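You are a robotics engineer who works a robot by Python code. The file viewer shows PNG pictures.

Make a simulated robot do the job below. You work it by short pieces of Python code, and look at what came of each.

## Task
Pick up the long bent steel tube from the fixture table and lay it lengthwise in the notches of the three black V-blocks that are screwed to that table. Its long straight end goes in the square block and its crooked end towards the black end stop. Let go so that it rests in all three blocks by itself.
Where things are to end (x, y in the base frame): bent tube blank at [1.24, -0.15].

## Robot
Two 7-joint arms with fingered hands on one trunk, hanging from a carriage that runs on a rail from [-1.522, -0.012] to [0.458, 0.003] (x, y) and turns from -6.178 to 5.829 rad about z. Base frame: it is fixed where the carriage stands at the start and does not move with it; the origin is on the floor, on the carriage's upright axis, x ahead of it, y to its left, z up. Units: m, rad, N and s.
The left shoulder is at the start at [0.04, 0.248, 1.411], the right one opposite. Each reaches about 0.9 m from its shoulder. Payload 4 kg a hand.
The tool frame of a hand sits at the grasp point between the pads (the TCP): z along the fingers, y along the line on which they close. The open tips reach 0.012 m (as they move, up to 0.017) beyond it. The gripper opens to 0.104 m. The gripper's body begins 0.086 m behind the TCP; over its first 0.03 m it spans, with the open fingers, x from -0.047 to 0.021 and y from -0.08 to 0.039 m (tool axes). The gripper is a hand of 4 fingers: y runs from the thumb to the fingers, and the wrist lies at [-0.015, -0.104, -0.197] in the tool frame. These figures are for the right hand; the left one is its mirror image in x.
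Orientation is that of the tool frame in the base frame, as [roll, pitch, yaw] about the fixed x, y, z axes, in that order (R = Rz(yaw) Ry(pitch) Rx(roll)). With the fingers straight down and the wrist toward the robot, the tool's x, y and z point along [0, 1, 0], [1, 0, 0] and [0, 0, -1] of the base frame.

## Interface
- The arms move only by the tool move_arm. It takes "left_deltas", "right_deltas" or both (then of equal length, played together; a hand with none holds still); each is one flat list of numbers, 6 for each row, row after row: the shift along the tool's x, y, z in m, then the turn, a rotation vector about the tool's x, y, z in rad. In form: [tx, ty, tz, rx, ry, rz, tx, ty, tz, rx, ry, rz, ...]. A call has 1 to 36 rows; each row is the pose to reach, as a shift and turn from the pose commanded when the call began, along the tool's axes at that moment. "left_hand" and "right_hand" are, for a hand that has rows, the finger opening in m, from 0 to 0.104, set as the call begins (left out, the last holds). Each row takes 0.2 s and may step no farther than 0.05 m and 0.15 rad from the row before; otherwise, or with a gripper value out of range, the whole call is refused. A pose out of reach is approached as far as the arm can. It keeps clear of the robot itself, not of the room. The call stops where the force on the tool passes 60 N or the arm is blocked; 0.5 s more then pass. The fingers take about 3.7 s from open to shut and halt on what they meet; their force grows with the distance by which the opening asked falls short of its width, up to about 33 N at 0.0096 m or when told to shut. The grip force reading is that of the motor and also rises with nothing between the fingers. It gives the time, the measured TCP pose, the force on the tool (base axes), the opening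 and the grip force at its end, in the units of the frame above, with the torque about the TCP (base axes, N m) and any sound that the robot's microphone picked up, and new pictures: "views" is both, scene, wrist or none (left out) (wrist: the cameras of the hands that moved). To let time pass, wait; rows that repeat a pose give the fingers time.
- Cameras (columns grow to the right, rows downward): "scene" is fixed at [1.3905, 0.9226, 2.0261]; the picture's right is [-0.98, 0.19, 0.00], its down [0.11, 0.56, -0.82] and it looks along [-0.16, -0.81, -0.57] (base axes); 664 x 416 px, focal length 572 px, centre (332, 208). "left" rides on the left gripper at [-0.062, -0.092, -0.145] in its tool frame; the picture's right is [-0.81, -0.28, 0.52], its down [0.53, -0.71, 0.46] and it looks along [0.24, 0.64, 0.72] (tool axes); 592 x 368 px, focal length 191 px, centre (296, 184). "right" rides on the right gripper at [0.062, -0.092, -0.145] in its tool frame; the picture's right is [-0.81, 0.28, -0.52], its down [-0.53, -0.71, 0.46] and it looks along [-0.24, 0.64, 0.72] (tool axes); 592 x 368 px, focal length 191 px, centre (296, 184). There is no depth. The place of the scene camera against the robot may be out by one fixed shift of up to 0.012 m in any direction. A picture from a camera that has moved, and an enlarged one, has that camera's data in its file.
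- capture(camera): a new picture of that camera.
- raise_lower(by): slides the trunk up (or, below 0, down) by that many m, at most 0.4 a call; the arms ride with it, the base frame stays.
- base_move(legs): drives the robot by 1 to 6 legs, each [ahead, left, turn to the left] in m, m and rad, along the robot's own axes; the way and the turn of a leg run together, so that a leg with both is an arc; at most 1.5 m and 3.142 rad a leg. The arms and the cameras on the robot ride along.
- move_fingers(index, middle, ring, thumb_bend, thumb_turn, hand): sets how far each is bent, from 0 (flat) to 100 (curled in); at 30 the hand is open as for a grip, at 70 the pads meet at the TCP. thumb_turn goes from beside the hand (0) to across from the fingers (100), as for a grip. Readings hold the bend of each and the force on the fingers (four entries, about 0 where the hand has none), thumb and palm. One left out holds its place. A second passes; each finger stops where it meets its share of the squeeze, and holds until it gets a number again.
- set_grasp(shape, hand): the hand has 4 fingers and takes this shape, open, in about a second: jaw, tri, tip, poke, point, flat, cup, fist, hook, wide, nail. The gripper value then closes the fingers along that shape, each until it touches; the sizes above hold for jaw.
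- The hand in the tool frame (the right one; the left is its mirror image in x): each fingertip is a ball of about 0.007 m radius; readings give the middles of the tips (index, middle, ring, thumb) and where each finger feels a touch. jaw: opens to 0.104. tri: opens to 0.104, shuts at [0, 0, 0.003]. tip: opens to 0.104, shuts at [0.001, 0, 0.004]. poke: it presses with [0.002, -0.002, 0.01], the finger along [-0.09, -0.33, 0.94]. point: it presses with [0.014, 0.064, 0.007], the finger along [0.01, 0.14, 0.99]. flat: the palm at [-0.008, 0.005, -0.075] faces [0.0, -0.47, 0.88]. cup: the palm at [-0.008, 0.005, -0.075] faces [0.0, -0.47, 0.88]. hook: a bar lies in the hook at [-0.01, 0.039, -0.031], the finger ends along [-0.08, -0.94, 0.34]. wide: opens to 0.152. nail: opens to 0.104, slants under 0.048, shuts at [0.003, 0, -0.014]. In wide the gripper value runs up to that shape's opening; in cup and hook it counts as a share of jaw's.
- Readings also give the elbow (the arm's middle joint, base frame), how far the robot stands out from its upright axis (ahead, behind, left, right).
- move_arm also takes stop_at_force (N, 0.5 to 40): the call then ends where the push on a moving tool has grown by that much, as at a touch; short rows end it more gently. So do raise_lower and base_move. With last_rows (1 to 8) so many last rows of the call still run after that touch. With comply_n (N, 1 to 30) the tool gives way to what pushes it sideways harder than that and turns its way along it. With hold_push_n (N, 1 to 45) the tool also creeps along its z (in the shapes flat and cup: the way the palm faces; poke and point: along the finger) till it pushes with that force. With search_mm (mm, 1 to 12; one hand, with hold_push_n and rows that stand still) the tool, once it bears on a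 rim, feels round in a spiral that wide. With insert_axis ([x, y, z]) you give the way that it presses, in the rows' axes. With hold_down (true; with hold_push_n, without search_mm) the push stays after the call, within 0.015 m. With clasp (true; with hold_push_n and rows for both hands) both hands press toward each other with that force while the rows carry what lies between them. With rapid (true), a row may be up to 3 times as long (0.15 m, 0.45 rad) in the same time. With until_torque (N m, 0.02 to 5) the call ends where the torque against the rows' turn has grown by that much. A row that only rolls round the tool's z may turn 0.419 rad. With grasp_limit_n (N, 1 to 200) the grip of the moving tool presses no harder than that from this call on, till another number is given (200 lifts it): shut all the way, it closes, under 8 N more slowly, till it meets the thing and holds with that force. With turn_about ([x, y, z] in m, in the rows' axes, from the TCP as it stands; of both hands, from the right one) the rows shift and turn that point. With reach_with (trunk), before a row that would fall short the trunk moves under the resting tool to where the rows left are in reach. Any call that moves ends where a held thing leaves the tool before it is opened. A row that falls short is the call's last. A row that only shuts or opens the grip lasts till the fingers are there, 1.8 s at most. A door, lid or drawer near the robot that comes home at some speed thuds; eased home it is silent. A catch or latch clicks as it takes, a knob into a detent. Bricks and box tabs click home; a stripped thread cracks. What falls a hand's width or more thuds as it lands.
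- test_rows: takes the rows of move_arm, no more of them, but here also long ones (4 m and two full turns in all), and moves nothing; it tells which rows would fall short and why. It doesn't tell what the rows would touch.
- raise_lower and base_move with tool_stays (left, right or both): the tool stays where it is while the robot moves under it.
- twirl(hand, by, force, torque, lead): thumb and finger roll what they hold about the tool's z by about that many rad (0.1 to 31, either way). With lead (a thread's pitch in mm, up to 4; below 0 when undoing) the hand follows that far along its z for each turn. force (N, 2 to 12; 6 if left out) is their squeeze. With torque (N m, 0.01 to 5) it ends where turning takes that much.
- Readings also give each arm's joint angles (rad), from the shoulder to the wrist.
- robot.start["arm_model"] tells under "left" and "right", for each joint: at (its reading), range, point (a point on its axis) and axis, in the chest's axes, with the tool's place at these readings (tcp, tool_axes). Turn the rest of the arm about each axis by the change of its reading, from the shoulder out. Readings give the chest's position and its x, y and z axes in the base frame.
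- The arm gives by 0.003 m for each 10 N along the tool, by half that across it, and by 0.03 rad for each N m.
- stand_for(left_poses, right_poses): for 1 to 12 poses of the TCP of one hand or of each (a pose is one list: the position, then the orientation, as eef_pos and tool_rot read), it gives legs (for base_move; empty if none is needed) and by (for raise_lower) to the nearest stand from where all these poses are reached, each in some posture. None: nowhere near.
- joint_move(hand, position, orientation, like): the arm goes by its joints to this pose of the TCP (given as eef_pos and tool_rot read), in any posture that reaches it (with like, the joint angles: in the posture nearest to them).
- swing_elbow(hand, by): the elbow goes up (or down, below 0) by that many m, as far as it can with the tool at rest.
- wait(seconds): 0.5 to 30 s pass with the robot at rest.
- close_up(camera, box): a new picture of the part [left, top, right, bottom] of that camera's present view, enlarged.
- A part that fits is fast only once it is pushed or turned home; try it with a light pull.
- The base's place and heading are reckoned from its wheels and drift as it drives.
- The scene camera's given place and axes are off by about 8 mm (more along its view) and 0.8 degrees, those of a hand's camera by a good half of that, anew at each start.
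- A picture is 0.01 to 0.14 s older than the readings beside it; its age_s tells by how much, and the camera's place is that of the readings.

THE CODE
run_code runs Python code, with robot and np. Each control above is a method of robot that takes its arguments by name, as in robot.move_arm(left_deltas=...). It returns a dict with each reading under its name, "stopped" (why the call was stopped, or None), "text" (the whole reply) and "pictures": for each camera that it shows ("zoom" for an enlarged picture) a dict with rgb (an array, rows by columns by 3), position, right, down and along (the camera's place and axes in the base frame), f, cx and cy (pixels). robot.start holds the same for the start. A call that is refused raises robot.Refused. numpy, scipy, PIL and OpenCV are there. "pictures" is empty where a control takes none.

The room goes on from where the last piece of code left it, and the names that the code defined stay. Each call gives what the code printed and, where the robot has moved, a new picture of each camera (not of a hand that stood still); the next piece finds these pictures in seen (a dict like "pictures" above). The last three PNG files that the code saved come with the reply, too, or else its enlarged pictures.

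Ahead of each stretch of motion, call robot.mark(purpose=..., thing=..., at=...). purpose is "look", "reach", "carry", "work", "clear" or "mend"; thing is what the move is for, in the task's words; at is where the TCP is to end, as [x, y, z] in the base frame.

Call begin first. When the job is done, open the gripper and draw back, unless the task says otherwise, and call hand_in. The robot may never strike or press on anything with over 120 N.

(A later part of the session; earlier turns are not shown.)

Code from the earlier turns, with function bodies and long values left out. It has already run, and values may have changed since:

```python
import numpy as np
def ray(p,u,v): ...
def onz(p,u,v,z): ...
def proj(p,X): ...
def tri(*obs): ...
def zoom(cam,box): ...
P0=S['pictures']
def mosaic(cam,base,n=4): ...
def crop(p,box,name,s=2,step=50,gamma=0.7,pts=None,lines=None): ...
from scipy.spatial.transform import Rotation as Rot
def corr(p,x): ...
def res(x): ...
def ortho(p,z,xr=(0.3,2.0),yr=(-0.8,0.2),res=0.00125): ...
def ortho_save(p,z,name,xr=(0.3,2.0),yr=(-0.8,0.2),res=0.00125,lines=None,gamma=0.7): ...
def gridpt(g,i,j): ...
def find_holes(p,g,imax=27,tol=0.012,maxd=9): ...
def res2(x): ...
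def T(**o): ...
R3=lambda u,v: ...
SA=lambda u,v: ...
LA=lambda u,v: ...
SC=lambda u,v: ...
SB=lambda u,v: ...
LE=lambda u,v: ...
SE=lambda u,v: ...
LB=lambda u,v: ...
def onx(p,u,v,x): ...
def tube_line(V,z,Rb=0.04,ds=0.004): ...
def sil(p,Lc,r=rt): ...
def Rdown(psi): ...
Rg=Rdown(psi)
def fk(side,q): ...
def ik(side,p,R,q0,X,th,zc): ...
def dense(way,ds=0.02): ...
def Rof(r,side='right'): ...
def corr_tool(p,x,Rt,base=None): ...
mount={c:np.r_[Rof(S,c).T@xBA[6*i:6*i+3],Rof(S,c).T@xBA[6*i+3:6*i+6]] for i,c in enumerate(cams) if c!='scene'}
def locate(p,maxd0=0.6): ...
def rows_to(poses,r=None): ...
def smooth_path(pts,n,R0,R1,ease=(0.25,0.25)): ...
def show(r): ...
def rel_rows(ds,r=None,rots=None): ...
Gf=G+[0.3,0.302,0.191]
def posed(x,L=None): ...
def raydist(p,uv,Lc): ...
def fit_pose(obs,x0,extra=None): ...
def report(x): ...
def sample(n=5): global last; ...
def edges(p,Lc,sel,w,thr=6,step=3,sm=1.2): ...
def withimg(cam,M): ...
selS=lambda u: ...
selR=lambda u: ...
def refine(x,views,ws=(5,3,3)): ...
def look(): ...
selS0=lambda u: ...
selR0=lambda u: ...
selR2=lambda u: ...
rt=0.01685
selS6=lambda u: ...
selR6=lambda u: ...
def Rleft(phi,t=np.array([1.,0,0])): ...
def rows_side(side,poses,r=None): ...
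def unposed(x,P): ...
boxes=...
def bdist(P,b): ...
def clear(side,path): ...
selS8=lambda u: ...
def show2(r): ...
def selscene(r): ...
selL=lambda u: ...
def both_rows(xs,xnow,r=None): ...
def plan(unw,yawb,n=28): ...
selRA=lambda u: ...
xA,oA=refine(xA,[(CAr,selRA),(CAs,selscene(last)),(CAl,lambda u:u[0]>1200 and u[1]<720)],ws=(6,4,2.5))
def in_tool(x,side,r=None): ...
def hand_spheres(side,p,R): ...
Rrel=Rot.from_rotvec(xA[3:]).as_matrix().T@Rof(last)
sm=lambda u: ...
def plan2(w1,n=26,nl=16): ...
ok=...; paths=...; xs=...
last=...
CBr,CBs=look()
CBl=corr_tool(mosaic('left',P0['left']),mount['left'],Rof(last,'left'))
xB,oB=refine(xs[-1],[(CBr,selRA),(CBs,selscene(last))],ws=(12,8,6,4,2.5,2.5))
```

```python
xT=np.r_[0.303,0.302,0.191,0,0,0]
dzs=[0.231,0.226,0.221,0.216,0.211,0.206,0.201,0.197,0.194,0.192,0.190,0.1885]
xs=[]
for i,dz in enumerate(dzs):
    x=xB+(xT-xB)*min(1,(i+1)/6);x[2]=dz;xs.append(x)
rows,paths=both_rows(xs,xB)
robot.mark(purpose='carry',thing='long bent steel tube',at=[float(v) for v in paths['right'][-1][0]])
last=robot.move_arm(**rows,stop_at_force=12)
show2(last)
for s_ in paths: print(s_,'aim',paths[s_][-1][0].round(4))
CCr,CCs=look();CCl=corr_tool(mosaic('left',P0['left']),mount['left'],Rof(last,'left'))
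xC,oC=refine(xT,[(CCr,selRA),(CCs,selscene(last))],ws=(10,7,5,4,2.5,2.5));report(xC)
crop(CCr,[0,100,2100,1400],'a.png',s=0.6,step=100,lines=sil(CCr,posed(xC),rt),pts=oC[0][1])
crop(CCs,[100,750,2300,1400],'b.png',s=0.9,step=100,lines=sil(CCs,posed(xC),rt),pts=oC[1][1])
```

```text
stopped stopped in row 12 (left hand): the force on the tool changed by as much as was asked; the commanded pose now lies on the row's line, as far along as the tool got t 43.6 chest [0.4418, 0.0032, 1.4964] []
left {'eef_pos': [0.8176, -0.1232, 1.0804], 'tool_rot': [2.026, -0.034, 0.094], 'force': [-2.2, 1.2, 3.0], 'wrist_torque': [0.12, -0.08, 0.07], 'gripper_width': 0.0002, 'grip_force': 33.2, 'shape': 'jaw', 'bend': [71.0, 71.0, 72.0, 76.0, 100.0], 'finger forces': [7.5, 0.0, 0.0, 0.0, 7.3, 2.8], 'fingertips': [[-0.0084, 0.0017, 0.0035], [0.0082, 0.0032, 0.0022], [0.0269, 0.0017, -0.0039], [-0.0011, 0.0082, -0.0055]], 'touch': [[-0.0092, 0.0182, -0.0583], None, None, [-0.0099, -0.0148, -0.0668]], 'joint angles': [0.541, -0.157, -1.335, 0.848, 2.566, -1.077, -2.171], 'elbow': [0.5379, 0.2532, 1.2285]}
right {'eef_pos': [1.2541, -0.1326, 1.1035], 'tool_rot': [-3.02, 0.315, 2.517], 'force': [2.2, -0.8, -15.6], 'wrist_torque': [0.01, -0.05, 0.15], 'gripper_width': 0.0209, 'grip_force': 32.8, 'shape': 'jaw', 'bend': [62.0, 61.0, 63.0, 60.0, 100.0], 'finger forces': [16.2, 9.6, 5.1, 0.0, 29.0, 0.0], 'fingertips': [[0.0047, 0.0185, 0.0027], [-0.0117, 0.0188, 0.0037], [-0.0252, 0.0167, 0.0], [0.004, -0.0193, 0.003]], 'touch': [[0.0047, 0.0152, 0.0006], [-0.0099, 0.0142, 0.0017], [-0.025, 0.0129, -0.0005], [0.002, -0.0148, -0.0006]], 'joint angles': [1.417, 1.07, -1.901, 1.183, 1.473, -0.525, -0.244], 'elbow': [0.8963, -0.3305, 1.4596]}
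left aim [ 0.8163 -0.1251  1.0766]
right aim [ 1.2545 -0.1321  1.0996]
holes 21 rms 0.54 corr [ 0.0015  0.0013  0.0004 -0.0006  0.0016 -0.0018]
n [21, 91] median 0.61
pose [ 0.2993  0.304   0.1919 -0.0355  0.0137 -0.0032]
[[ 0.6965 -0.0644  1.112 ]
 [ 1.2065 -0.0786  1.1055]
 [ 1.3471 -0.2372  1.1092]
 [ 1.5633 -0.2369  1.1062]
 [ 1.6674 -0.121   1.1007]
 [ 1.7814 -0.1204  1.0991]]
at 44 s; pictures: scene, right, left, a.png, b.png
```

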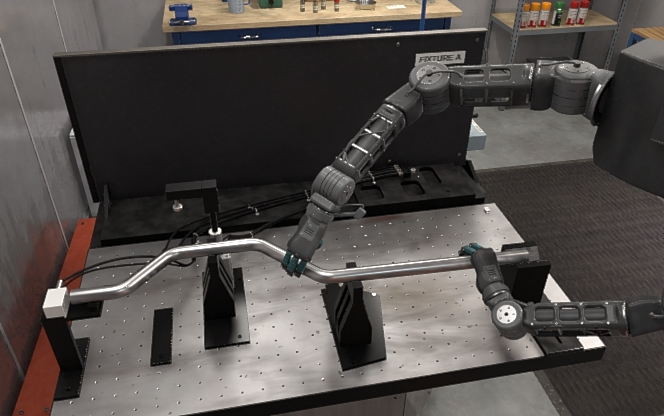

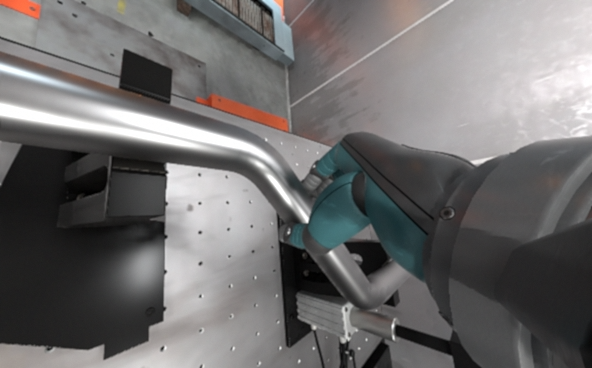

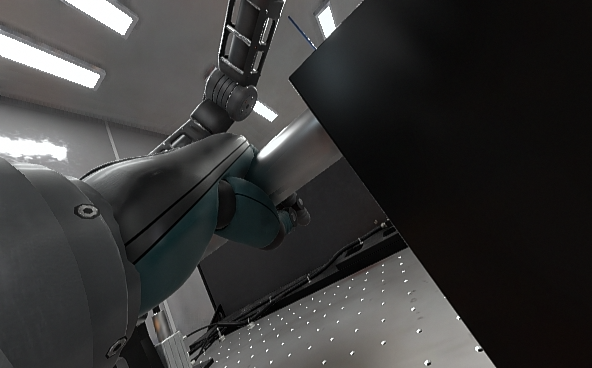

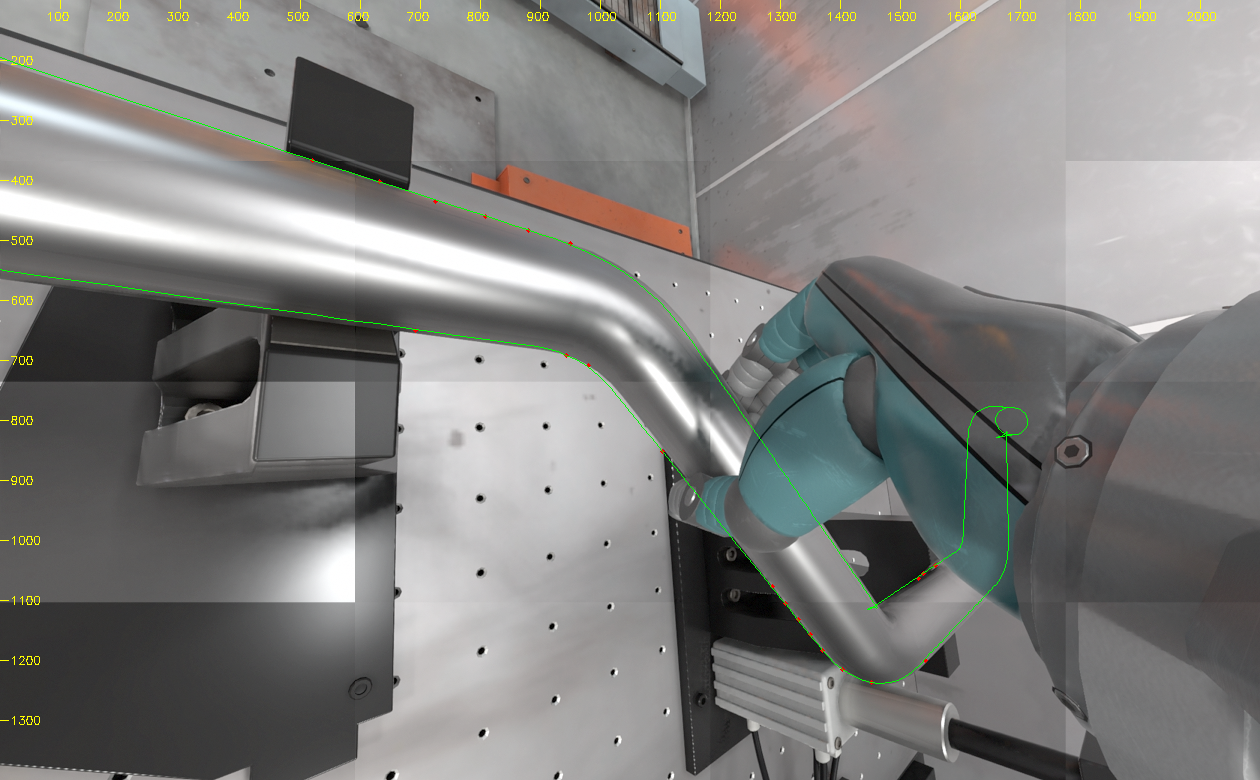

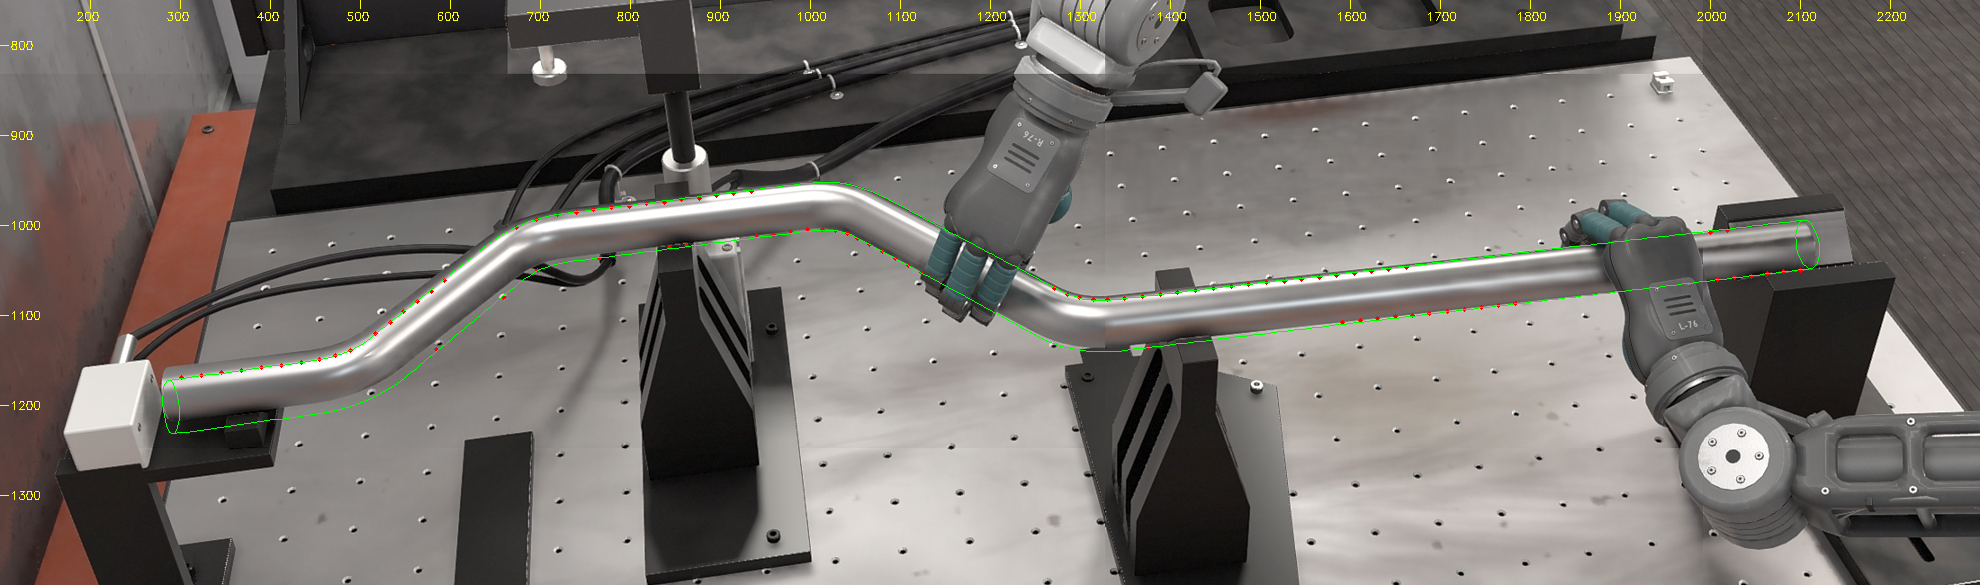

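```python
usC=np.array([(200,364),(200,417),(300,408),(620,201),(600,252),(820,182),(1100,298),(1100,348),(1500,272),(1500,323),(1780,221),(1780,270)])/0.9+[100,750]
urC=np.array([(20,65),(380,180),(570,243),(0,279),(300,317),(560,352),(800,620),(880,683)])/0.6+[0,100]
xC,s=fit_pose([(CCr,urC),(CCs,usC)],xT);xC,oC=refine(xC,[(CCr,selRA),(CCs,selscene(last))],ws=(3,2.5));report(xC)
pe=np.array(last['right_eef_pos'])+[0,0,-0.005]
robot.mark(purpose='carry',thing='long bent steel tube',at=[float(v) for v in pe])
last=robot.move_arm(right_deltas=rel_rows([[0,0,-0.0015*k] for k in range(1,7)]),stop_at_force=11)
show2(last)
```

```text
n [37, 99] median 0.14
pose [ 0.3006  0.3028  0.1936 -0.0054 -0.0008 -0.002 ]
[[ 0.6977 -0.0664  1.1077]
 [ 1.2077 -0.0799  1.1082]
 [ 1.3485 -0.2384  1.1091]
 [ 1.5647 -0.2377  1.1093]
 [ 1.6687 -0.1216  1.1088]
 [ 1.7827 -0.1209  1.1088]]
stopped stopped in row 5 (right hand): the force on the tool changed by as much as was asked; the commanded pose now lies on the row's line, as far along as the tool got t 45.1 chest [0.4408, 0.0028, 1.4964] []
left {'eef_pos': [0.8172, -0.1233, 1.0802], 'tool_rot': [2.023, -0.035, 0.093], 'force': [-2.0, 1.3, 1.6], 'wrist_torque': [0.08, -0.05, 0.06], 'gripper_width': 0.0002, 'grip_force': 33.9, 'shape': 'jaw', 'bend': [71.0, 71.0, 72.0, 76.0, 100.0], 'finger forces': [8.0, 0.1, 0.1, 0.0, 8.1, 2.8], 'fingertips': [[-0.0079, 0.002, 0.0029], [0.0082, 0.0032, 0.0022], [0.0269, 0.0017, -0.0039], [-0.0013, 0.0077, -0.0036]], 'touch': [[-0.0098, 0.0187, -0.0577], None, None, [-0.009, -0.0137, -0.0666]], 'joint angles': [0.538, -0.155, -1.333, 0.85, 2.566, -1.077, -2.173], 'elbow': [0.5353, 0.2542, 1.2284]}
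right {'eef_pos': [1.2533, -0.1331, 1.103], 'tool_rot': [-3.02, 0.316, 2.518], 'force': [3.1, 0.3, -11.8], 'wrist_torque': [0.03, 0.02, 0.16], 'gripper_width': 0.0216, 'grip_force': 33.1, 'shape': 'jaw', 'bend': [62.0, 62.0, 63.0, 60.0, 100.0], 'finger forces': [16.1, 9.8, 5.3, 0.1, 28.7, 0.1], 'fingertips': [[0.0047, 0.0185, 0.0027], [-0.0104, 0.0195, 0.0028], [-0.0252, 0.0167, 0.0], [0.004, -0.0193, 0.003]], 'touch': [[0.0052, 0.0147, 0.0007], [-0.01, 0.013, 0.0019], [-0.0255, 0.0129, 0.0], [0.002, -0.015, -0.0004]], 'joint angles': [1.412, 1.072, -1.897, 1.187, 1.468, -0.524, -0.241], 'elbow': [0.8911, -0.3338, 1.4565]}
at 45 s; pictures: scene
```

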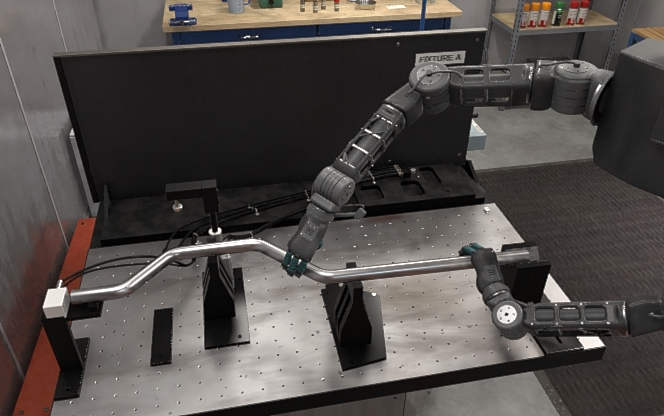

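```python
robot.mark(purpose='clear',thing='long bent steel tube',at=[float(v) for v in last['right_eef_pos']])
last=robot.move_arm(left_deltas=[0.0]*6,right_deltas=[0.0]*6,left_hand=0.06,right_hand=0.066)
show2(last)
CDr,CDs=look();CDl=corr_tool(mosaic('left',P0['left']),mount['left'],Rof(last,'left'))
xD,oD=refine(xC,[(CDr,selRA),(CDs,selscene(last))],ws=(4,3,2.5));report(xD)
print('right',in_tool(xD,'right'),'left',in_tool(xD,'left'))
crop(CDr,[0,100,2100,1400],'a.png',s=0.6,step=100,lines=sil(CDr,posed(xD),rt),pts=oD[0][1])
crop(CDs,[100,750,2300,1400],'b.png',s=0.9,step=100,lines=sil(CDs,posed(xD),rt),pts=oD[1][1])
```

```text
stopped None t 47.2 chest [0.4424, 0.0034, 1.4966] []
left {'eef_pos': [0.8184, -0.1227, 1.0804], 'tool_rot': [2.023, -0.035, 0.093], 'force': [-1.6, 0.3, 2.2], 'mean force': [-1.37, 1.51, 2.24], 'wrist_torque': [0.05, -0.02, 0.05], 'gripper_width': 0.0599, 'grip_force': 0.0, 'shape': 'jaw', 'bend': [47.0, 47.0, 47.0, 47.0, 100.0], 'finger forces': [0.0, 0.0, 0.0, 0.1, 0.1, 2.4], 'fingertips': [[-0.0056, 0.0367, 0.0039], [0.0117, 0.0373, 0.0033], [0.0277, 0.0376, 0.0006], [0.0008, -0.0378, 0.0031]], 'joint angles': [0.538, -0.159, -1.333, 0.846, 2.566, -1.079, -2.171], 'elbow': [0.5374, 0.2525, 1.2279]}
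right {'eef_pos': [1.2565, -0.1316, 1.1012], 'tool_rot': [-3.021, 0.314, 2.517], 'force': [0.3, 0.6, 0.5], 'mean force': [0.06, 0.04, -1.72], 'wrist_torque': [-0.04, 0.01, -0.03], 'gripper_width': 0.064, 'grip_force': 0.0, 'shape': 'jaw', 'bend': [45.0, 45.0, 45.0, 46.0, 99.0], 'finger forces': [0.1, 0.1, 0.0, 0.1, 0.0, 0.0], 'fingertips': [[0.0064, 0.0402, 0.0047], [-0.0116, 0.0398, 0.0036], [-0.0271, 0.0397, 0.0], [-0.0008, -0.0415, 0.0035]], 'joint angles': [1.407, 1.065, -1.894, 1.176, 1.473, -0.524, -0.246], 'elbow': [0.8938, -0.3338, 1.4562]}
holes 22 rms 0.66 corr [ 0.0003  0.0018  0.0002 -0.001   0.0025 -0.0014]
n [19, 105] median 0.16
pose [ 0.3005  0.3023  0.1924  0.0006  0.0014 -0.0028]
[[ 0.6977 -0.0664  1.1081]
 [ 1.2077 -0.0803  1.1074]
 [ 1.3483 -0.239   1.1071]
 [ 1.5645 -0.2384  1.1068]
 [ 1.6687 -0.1225  1.1067]
 [ 1.7826 -0.1218  1.1065]]
right (array([ 0.    , -0.0029, -0.0061]), array([-0.928, -0.181,  0.327])) left (array([ 0.    ,  0.0015, -0.0601]), array([0.992, 0.02 , 0.124]))
at 47 s; pictures: scene, right, left, a.png, b.png
```

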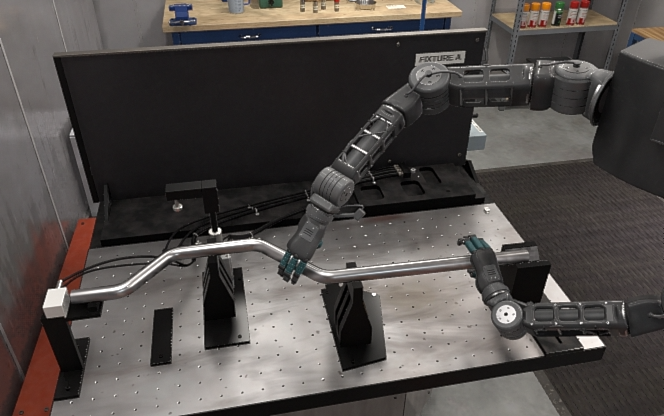

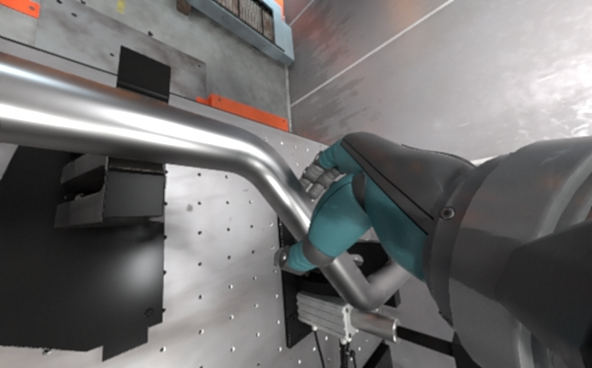

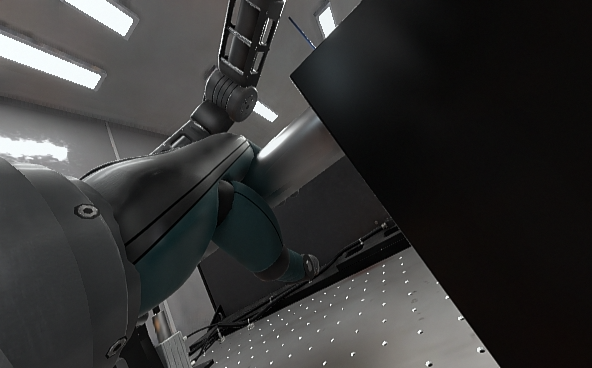

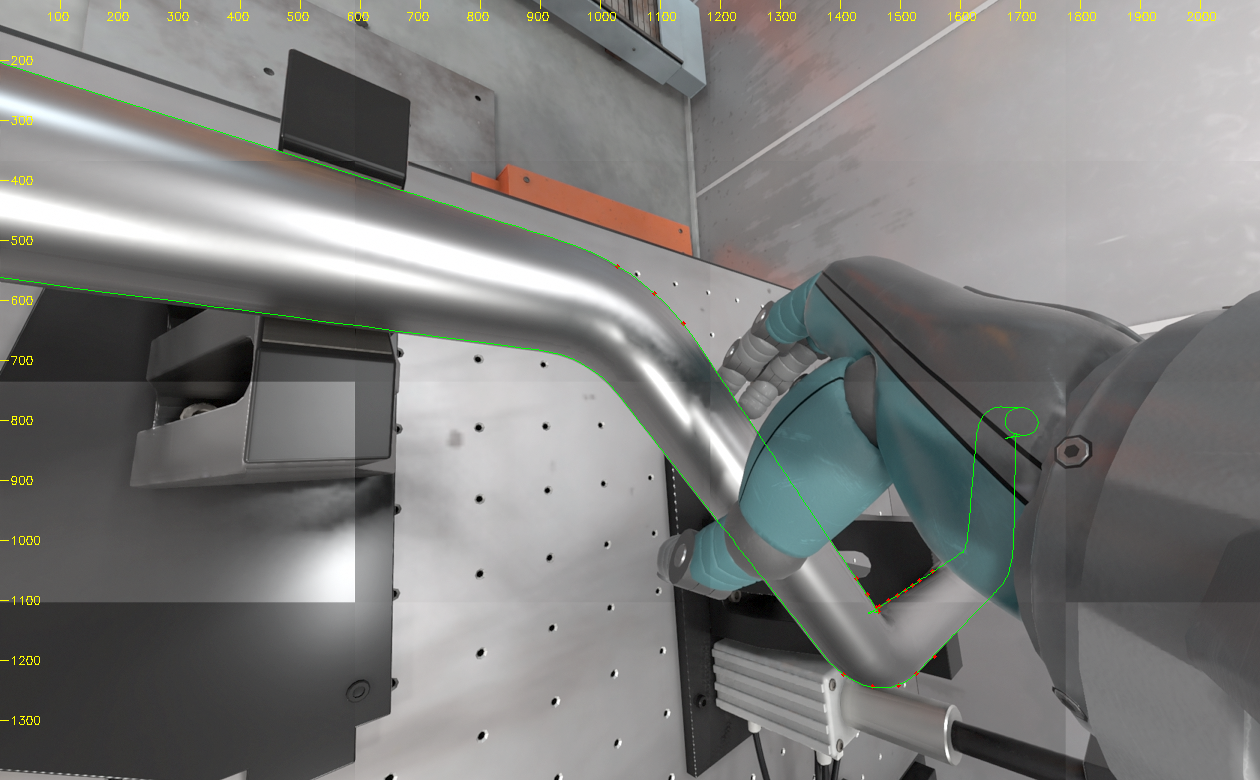

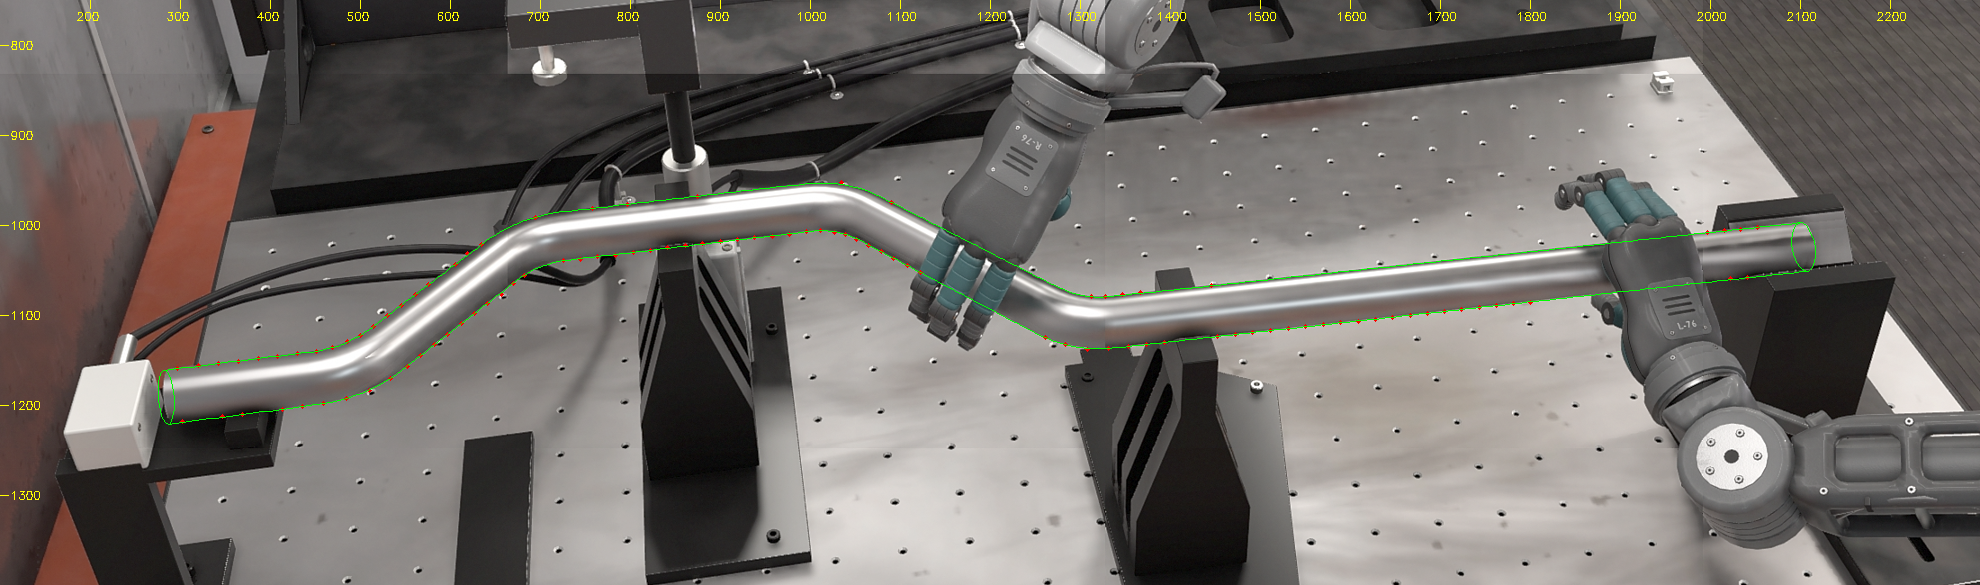

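```python
k=sm(np.arange(1,9)/8)
rl=[float(v) for s_ in k for v in (0.012*s_,0,-0.19*s_,0,0,0)]
rr=[float(v) for s_ in k for v in (0,0,-0.15*s_,0,0,0)]
t=robot.test_rows(left_deltas=rl,right_deltas=rr);print(t['text'])
if t['text'].startswith('every row'):
    robot.mark(purpose='clear',thing='long bent steel tube',at=[float(v) for v in np.array(last['right_eef_pos'])-0.15*Rof(last)[:,2]])
    last=robot.move_arm(left_deltas=rl,right_deltas=rr,left_hand=0.1,right_hand=0.1)
    show2(last)
    CEr,CEs=look();CEl,_=locate(corr_tool(mosaic('left',P0['left']),mount['left'],Rof(last,'left')),0.7)
    xE,oE=refine(xD,[(CEr,lambda u:u[0]<1050),(CEs,lambda u:u[0]<1800 or u[0]>2030)],ws=(4,3,2.5));report(xE)
    Lf=posed(xE);print('centre',(Lf.min(0)+Lf.max(0))/2)
    for nme,(x_,y_) in {'V1':(0.72,-0.0684),'V2':(1.134,-0.0796),'V3':(1.465,-0.2395),'stop V':(1.735,-0.1213)}.items():
        print(nme,'dy',round(np.interp(x_,Lf[:,0],Lf[:,1])-y_,4),'z',round(np.interp(x_,Lf[:,0],Lf[:,2]),4),'seat z',round(1.0822+rt*2**0.5,4))
    crop(CEs,[100,750,2300,1400],'a.png',s=0.9,step=100)
    crop(CEr,[0,400,1900,1472],'b.png',s=0.7,step=100,lines=sil(CEr,Lf,rt))
    crop(CEl,[400,500,2100,1472],'c.png',s=0.7,step=100,lines=sil(CEl,Lf,rt))
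```

```text
every row is in reach
left fingertips at the last pose, as now bent (base frame): [[0.806, 0.028, 1.195], [0.823, 0.029, 1.196], [0.839, 0.033, 1.199], [0.812, 0.062, 1.128]]
right fingertips at the last pose, as now bent (base frame): [[1.248, -0.056, 1.233], [1.261, -0.066, 1.238], [1.273, -0.073, 1.247], [1.203, -0.123, 1.245]]
stopped None t 50.0 chest [0.4411, 0.004, 1.4984] []
left {'eef_pos': [0.8124, 0.0489, 1.1634], 'tool_rot': [2.021, -0.034, 0.093], 'force': [-0.5, -0.9, 0.0], 'wrist_torque': [0.0, -0.01, -0.01], 'gripper_width': 0.0955, 'grip_force': 0.1, 'shape': 'jaw', 'bend': [31.0, 31.0, 32.0, 35.0, 98.0], 'finger forces': [0.1, 0.0, 0.0, 0.1, 0.0, 0.0], 'fingertips': [[-0.0063, 0.0572, 0.0028], [0.011, 0.0575, 0.0049], [0.0274, 0.0574, 0.0002], [-0.001, -0.0562, 0.0024]], 'joint angles': [0.55, 0.244, -1.075, 1.321, 2.442, -1.18, -1.845], 'elbow': [0.4778, 0.3732, 1.2316]}
right {'eef_pos': [1.2264, -0.0894, 1.243], 'tool_rot': [-3.021, 0.314, 2.517], 'force': [0.2, 0.5, 0.8], 'wrist_torque': [0.02, -0.03, -0.04], 'gripper_width': 0.0965, 'grip_force': 0.0, 'shape': 'jaw', 'bend': [32.0, 32.0, 32.0, 34.0, 98.0], 'finger forces': [0.1, 0.1, 0.0, 0.0, 0.1, 0.0], 'fingertips': [[0.0059, 0.0543, 0.0036], [-0.0112, 0.0569, 0.0044], [-0.0264, 0.0568, -0.0007], [0.0002, -0.0581, 0.0029]], 'joint angles': [1.676, 1.173, -1.848, 1.477, 1.346, -0.845, -0.073], 'elbow': [0.8829, -0.3619, 1.5036]}
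holes 44 rms 0.42 corr [ 0.0015  0.001  -0.0001  0.0019  0.0017 -0.0029]
holes 80 rms 0.23 corr [-0.0006  0.0026  0.0009  0.0003  0.0014 -0.0047]
n [36, 105] median 0.2
pose [ 0.3004  0.302   0.192   0.0007 -0.     -0.0018]
[[ 0.6975 -0.0673  1.1069]
 [ 1.2075 -0.0807  1.1069]
 [ 1.3483 -0.2392  1.1068]
 [ 1.5645 -0.2384  1.1068]
 [ 1.6685 -0.1223  1.1069]
 [ 1.7825 -0.1216  1.1069]]
centre [ 1.23998908 -0.15320274  1.10687027]
V1 dy 0.0005 z 1.1069 seat z 1.106
V2 dy 0.0009 z 1.1069 seat z 1.106
V3 dy 0.0007 z 1.1068 seat z 1.106
stop V dy -0.0006 z 1.1069 seat z 1.106
at 50 s; pictures: scene, right, left, a.png, b.png, c.png
```

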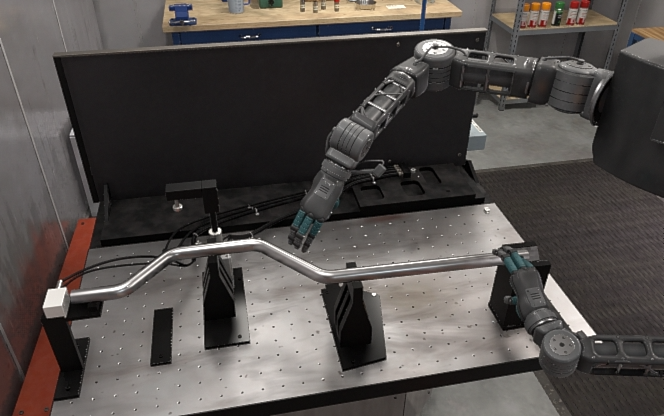

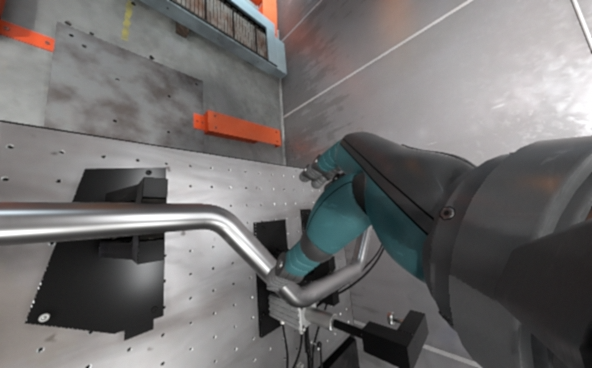

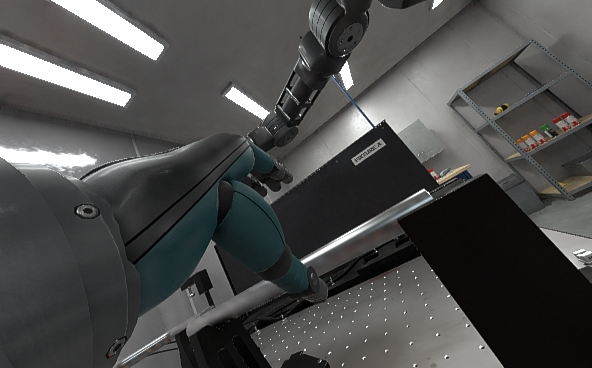

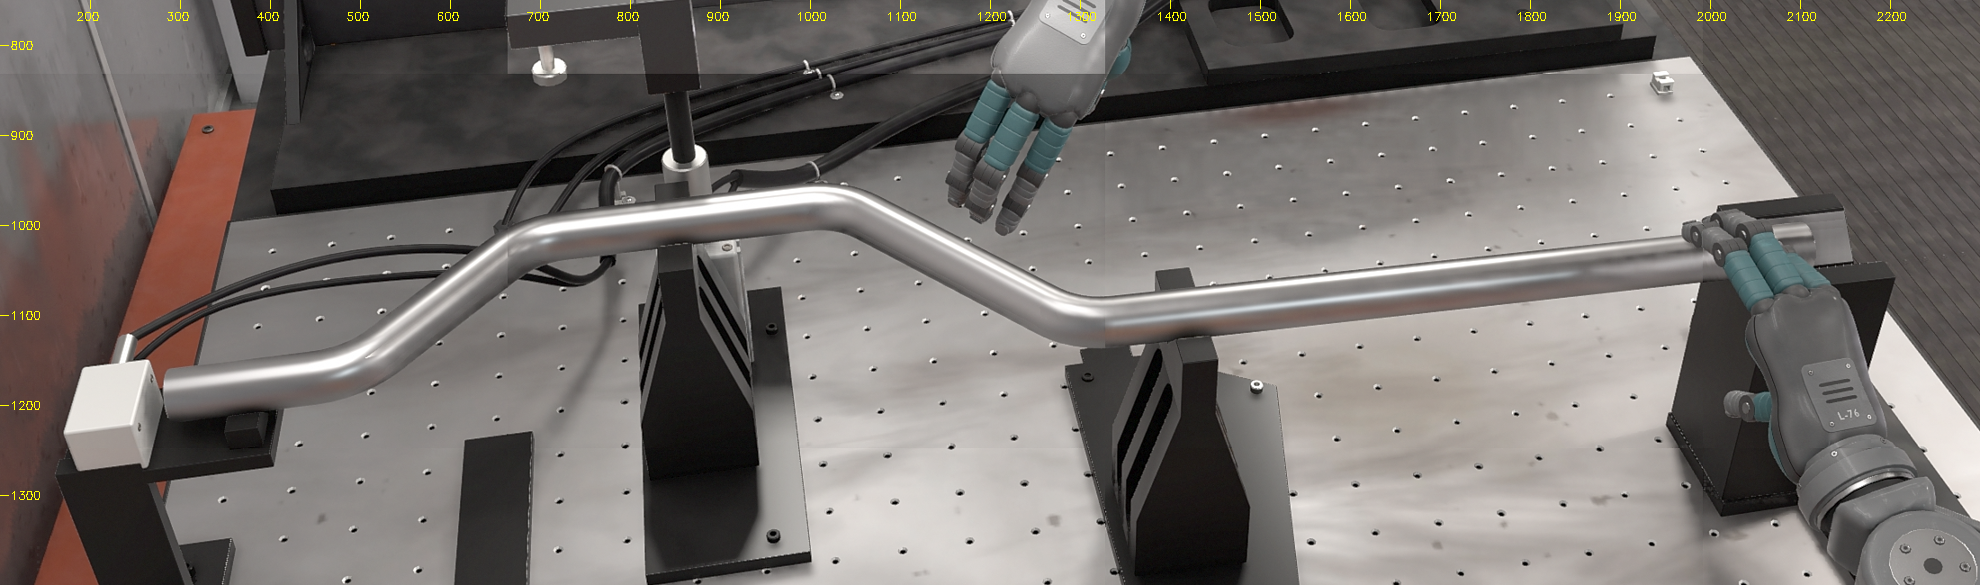

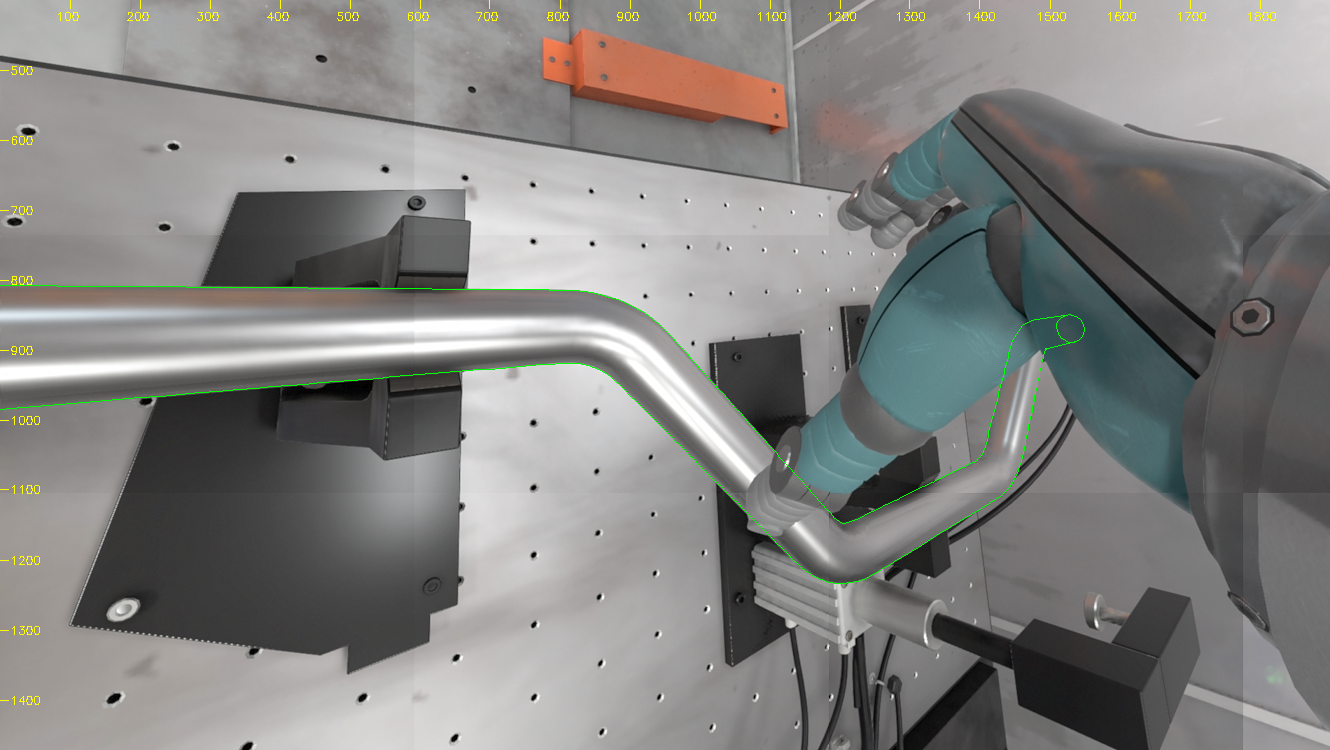

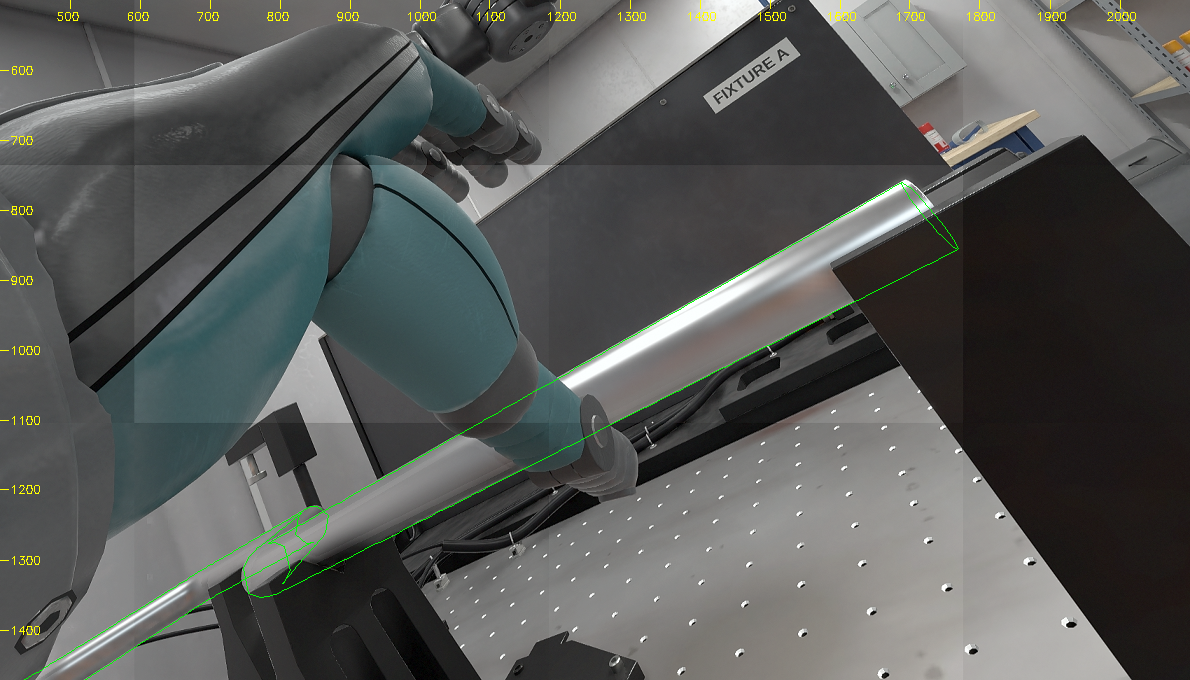

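Request:
hand_in()

```text
Handed in.
```

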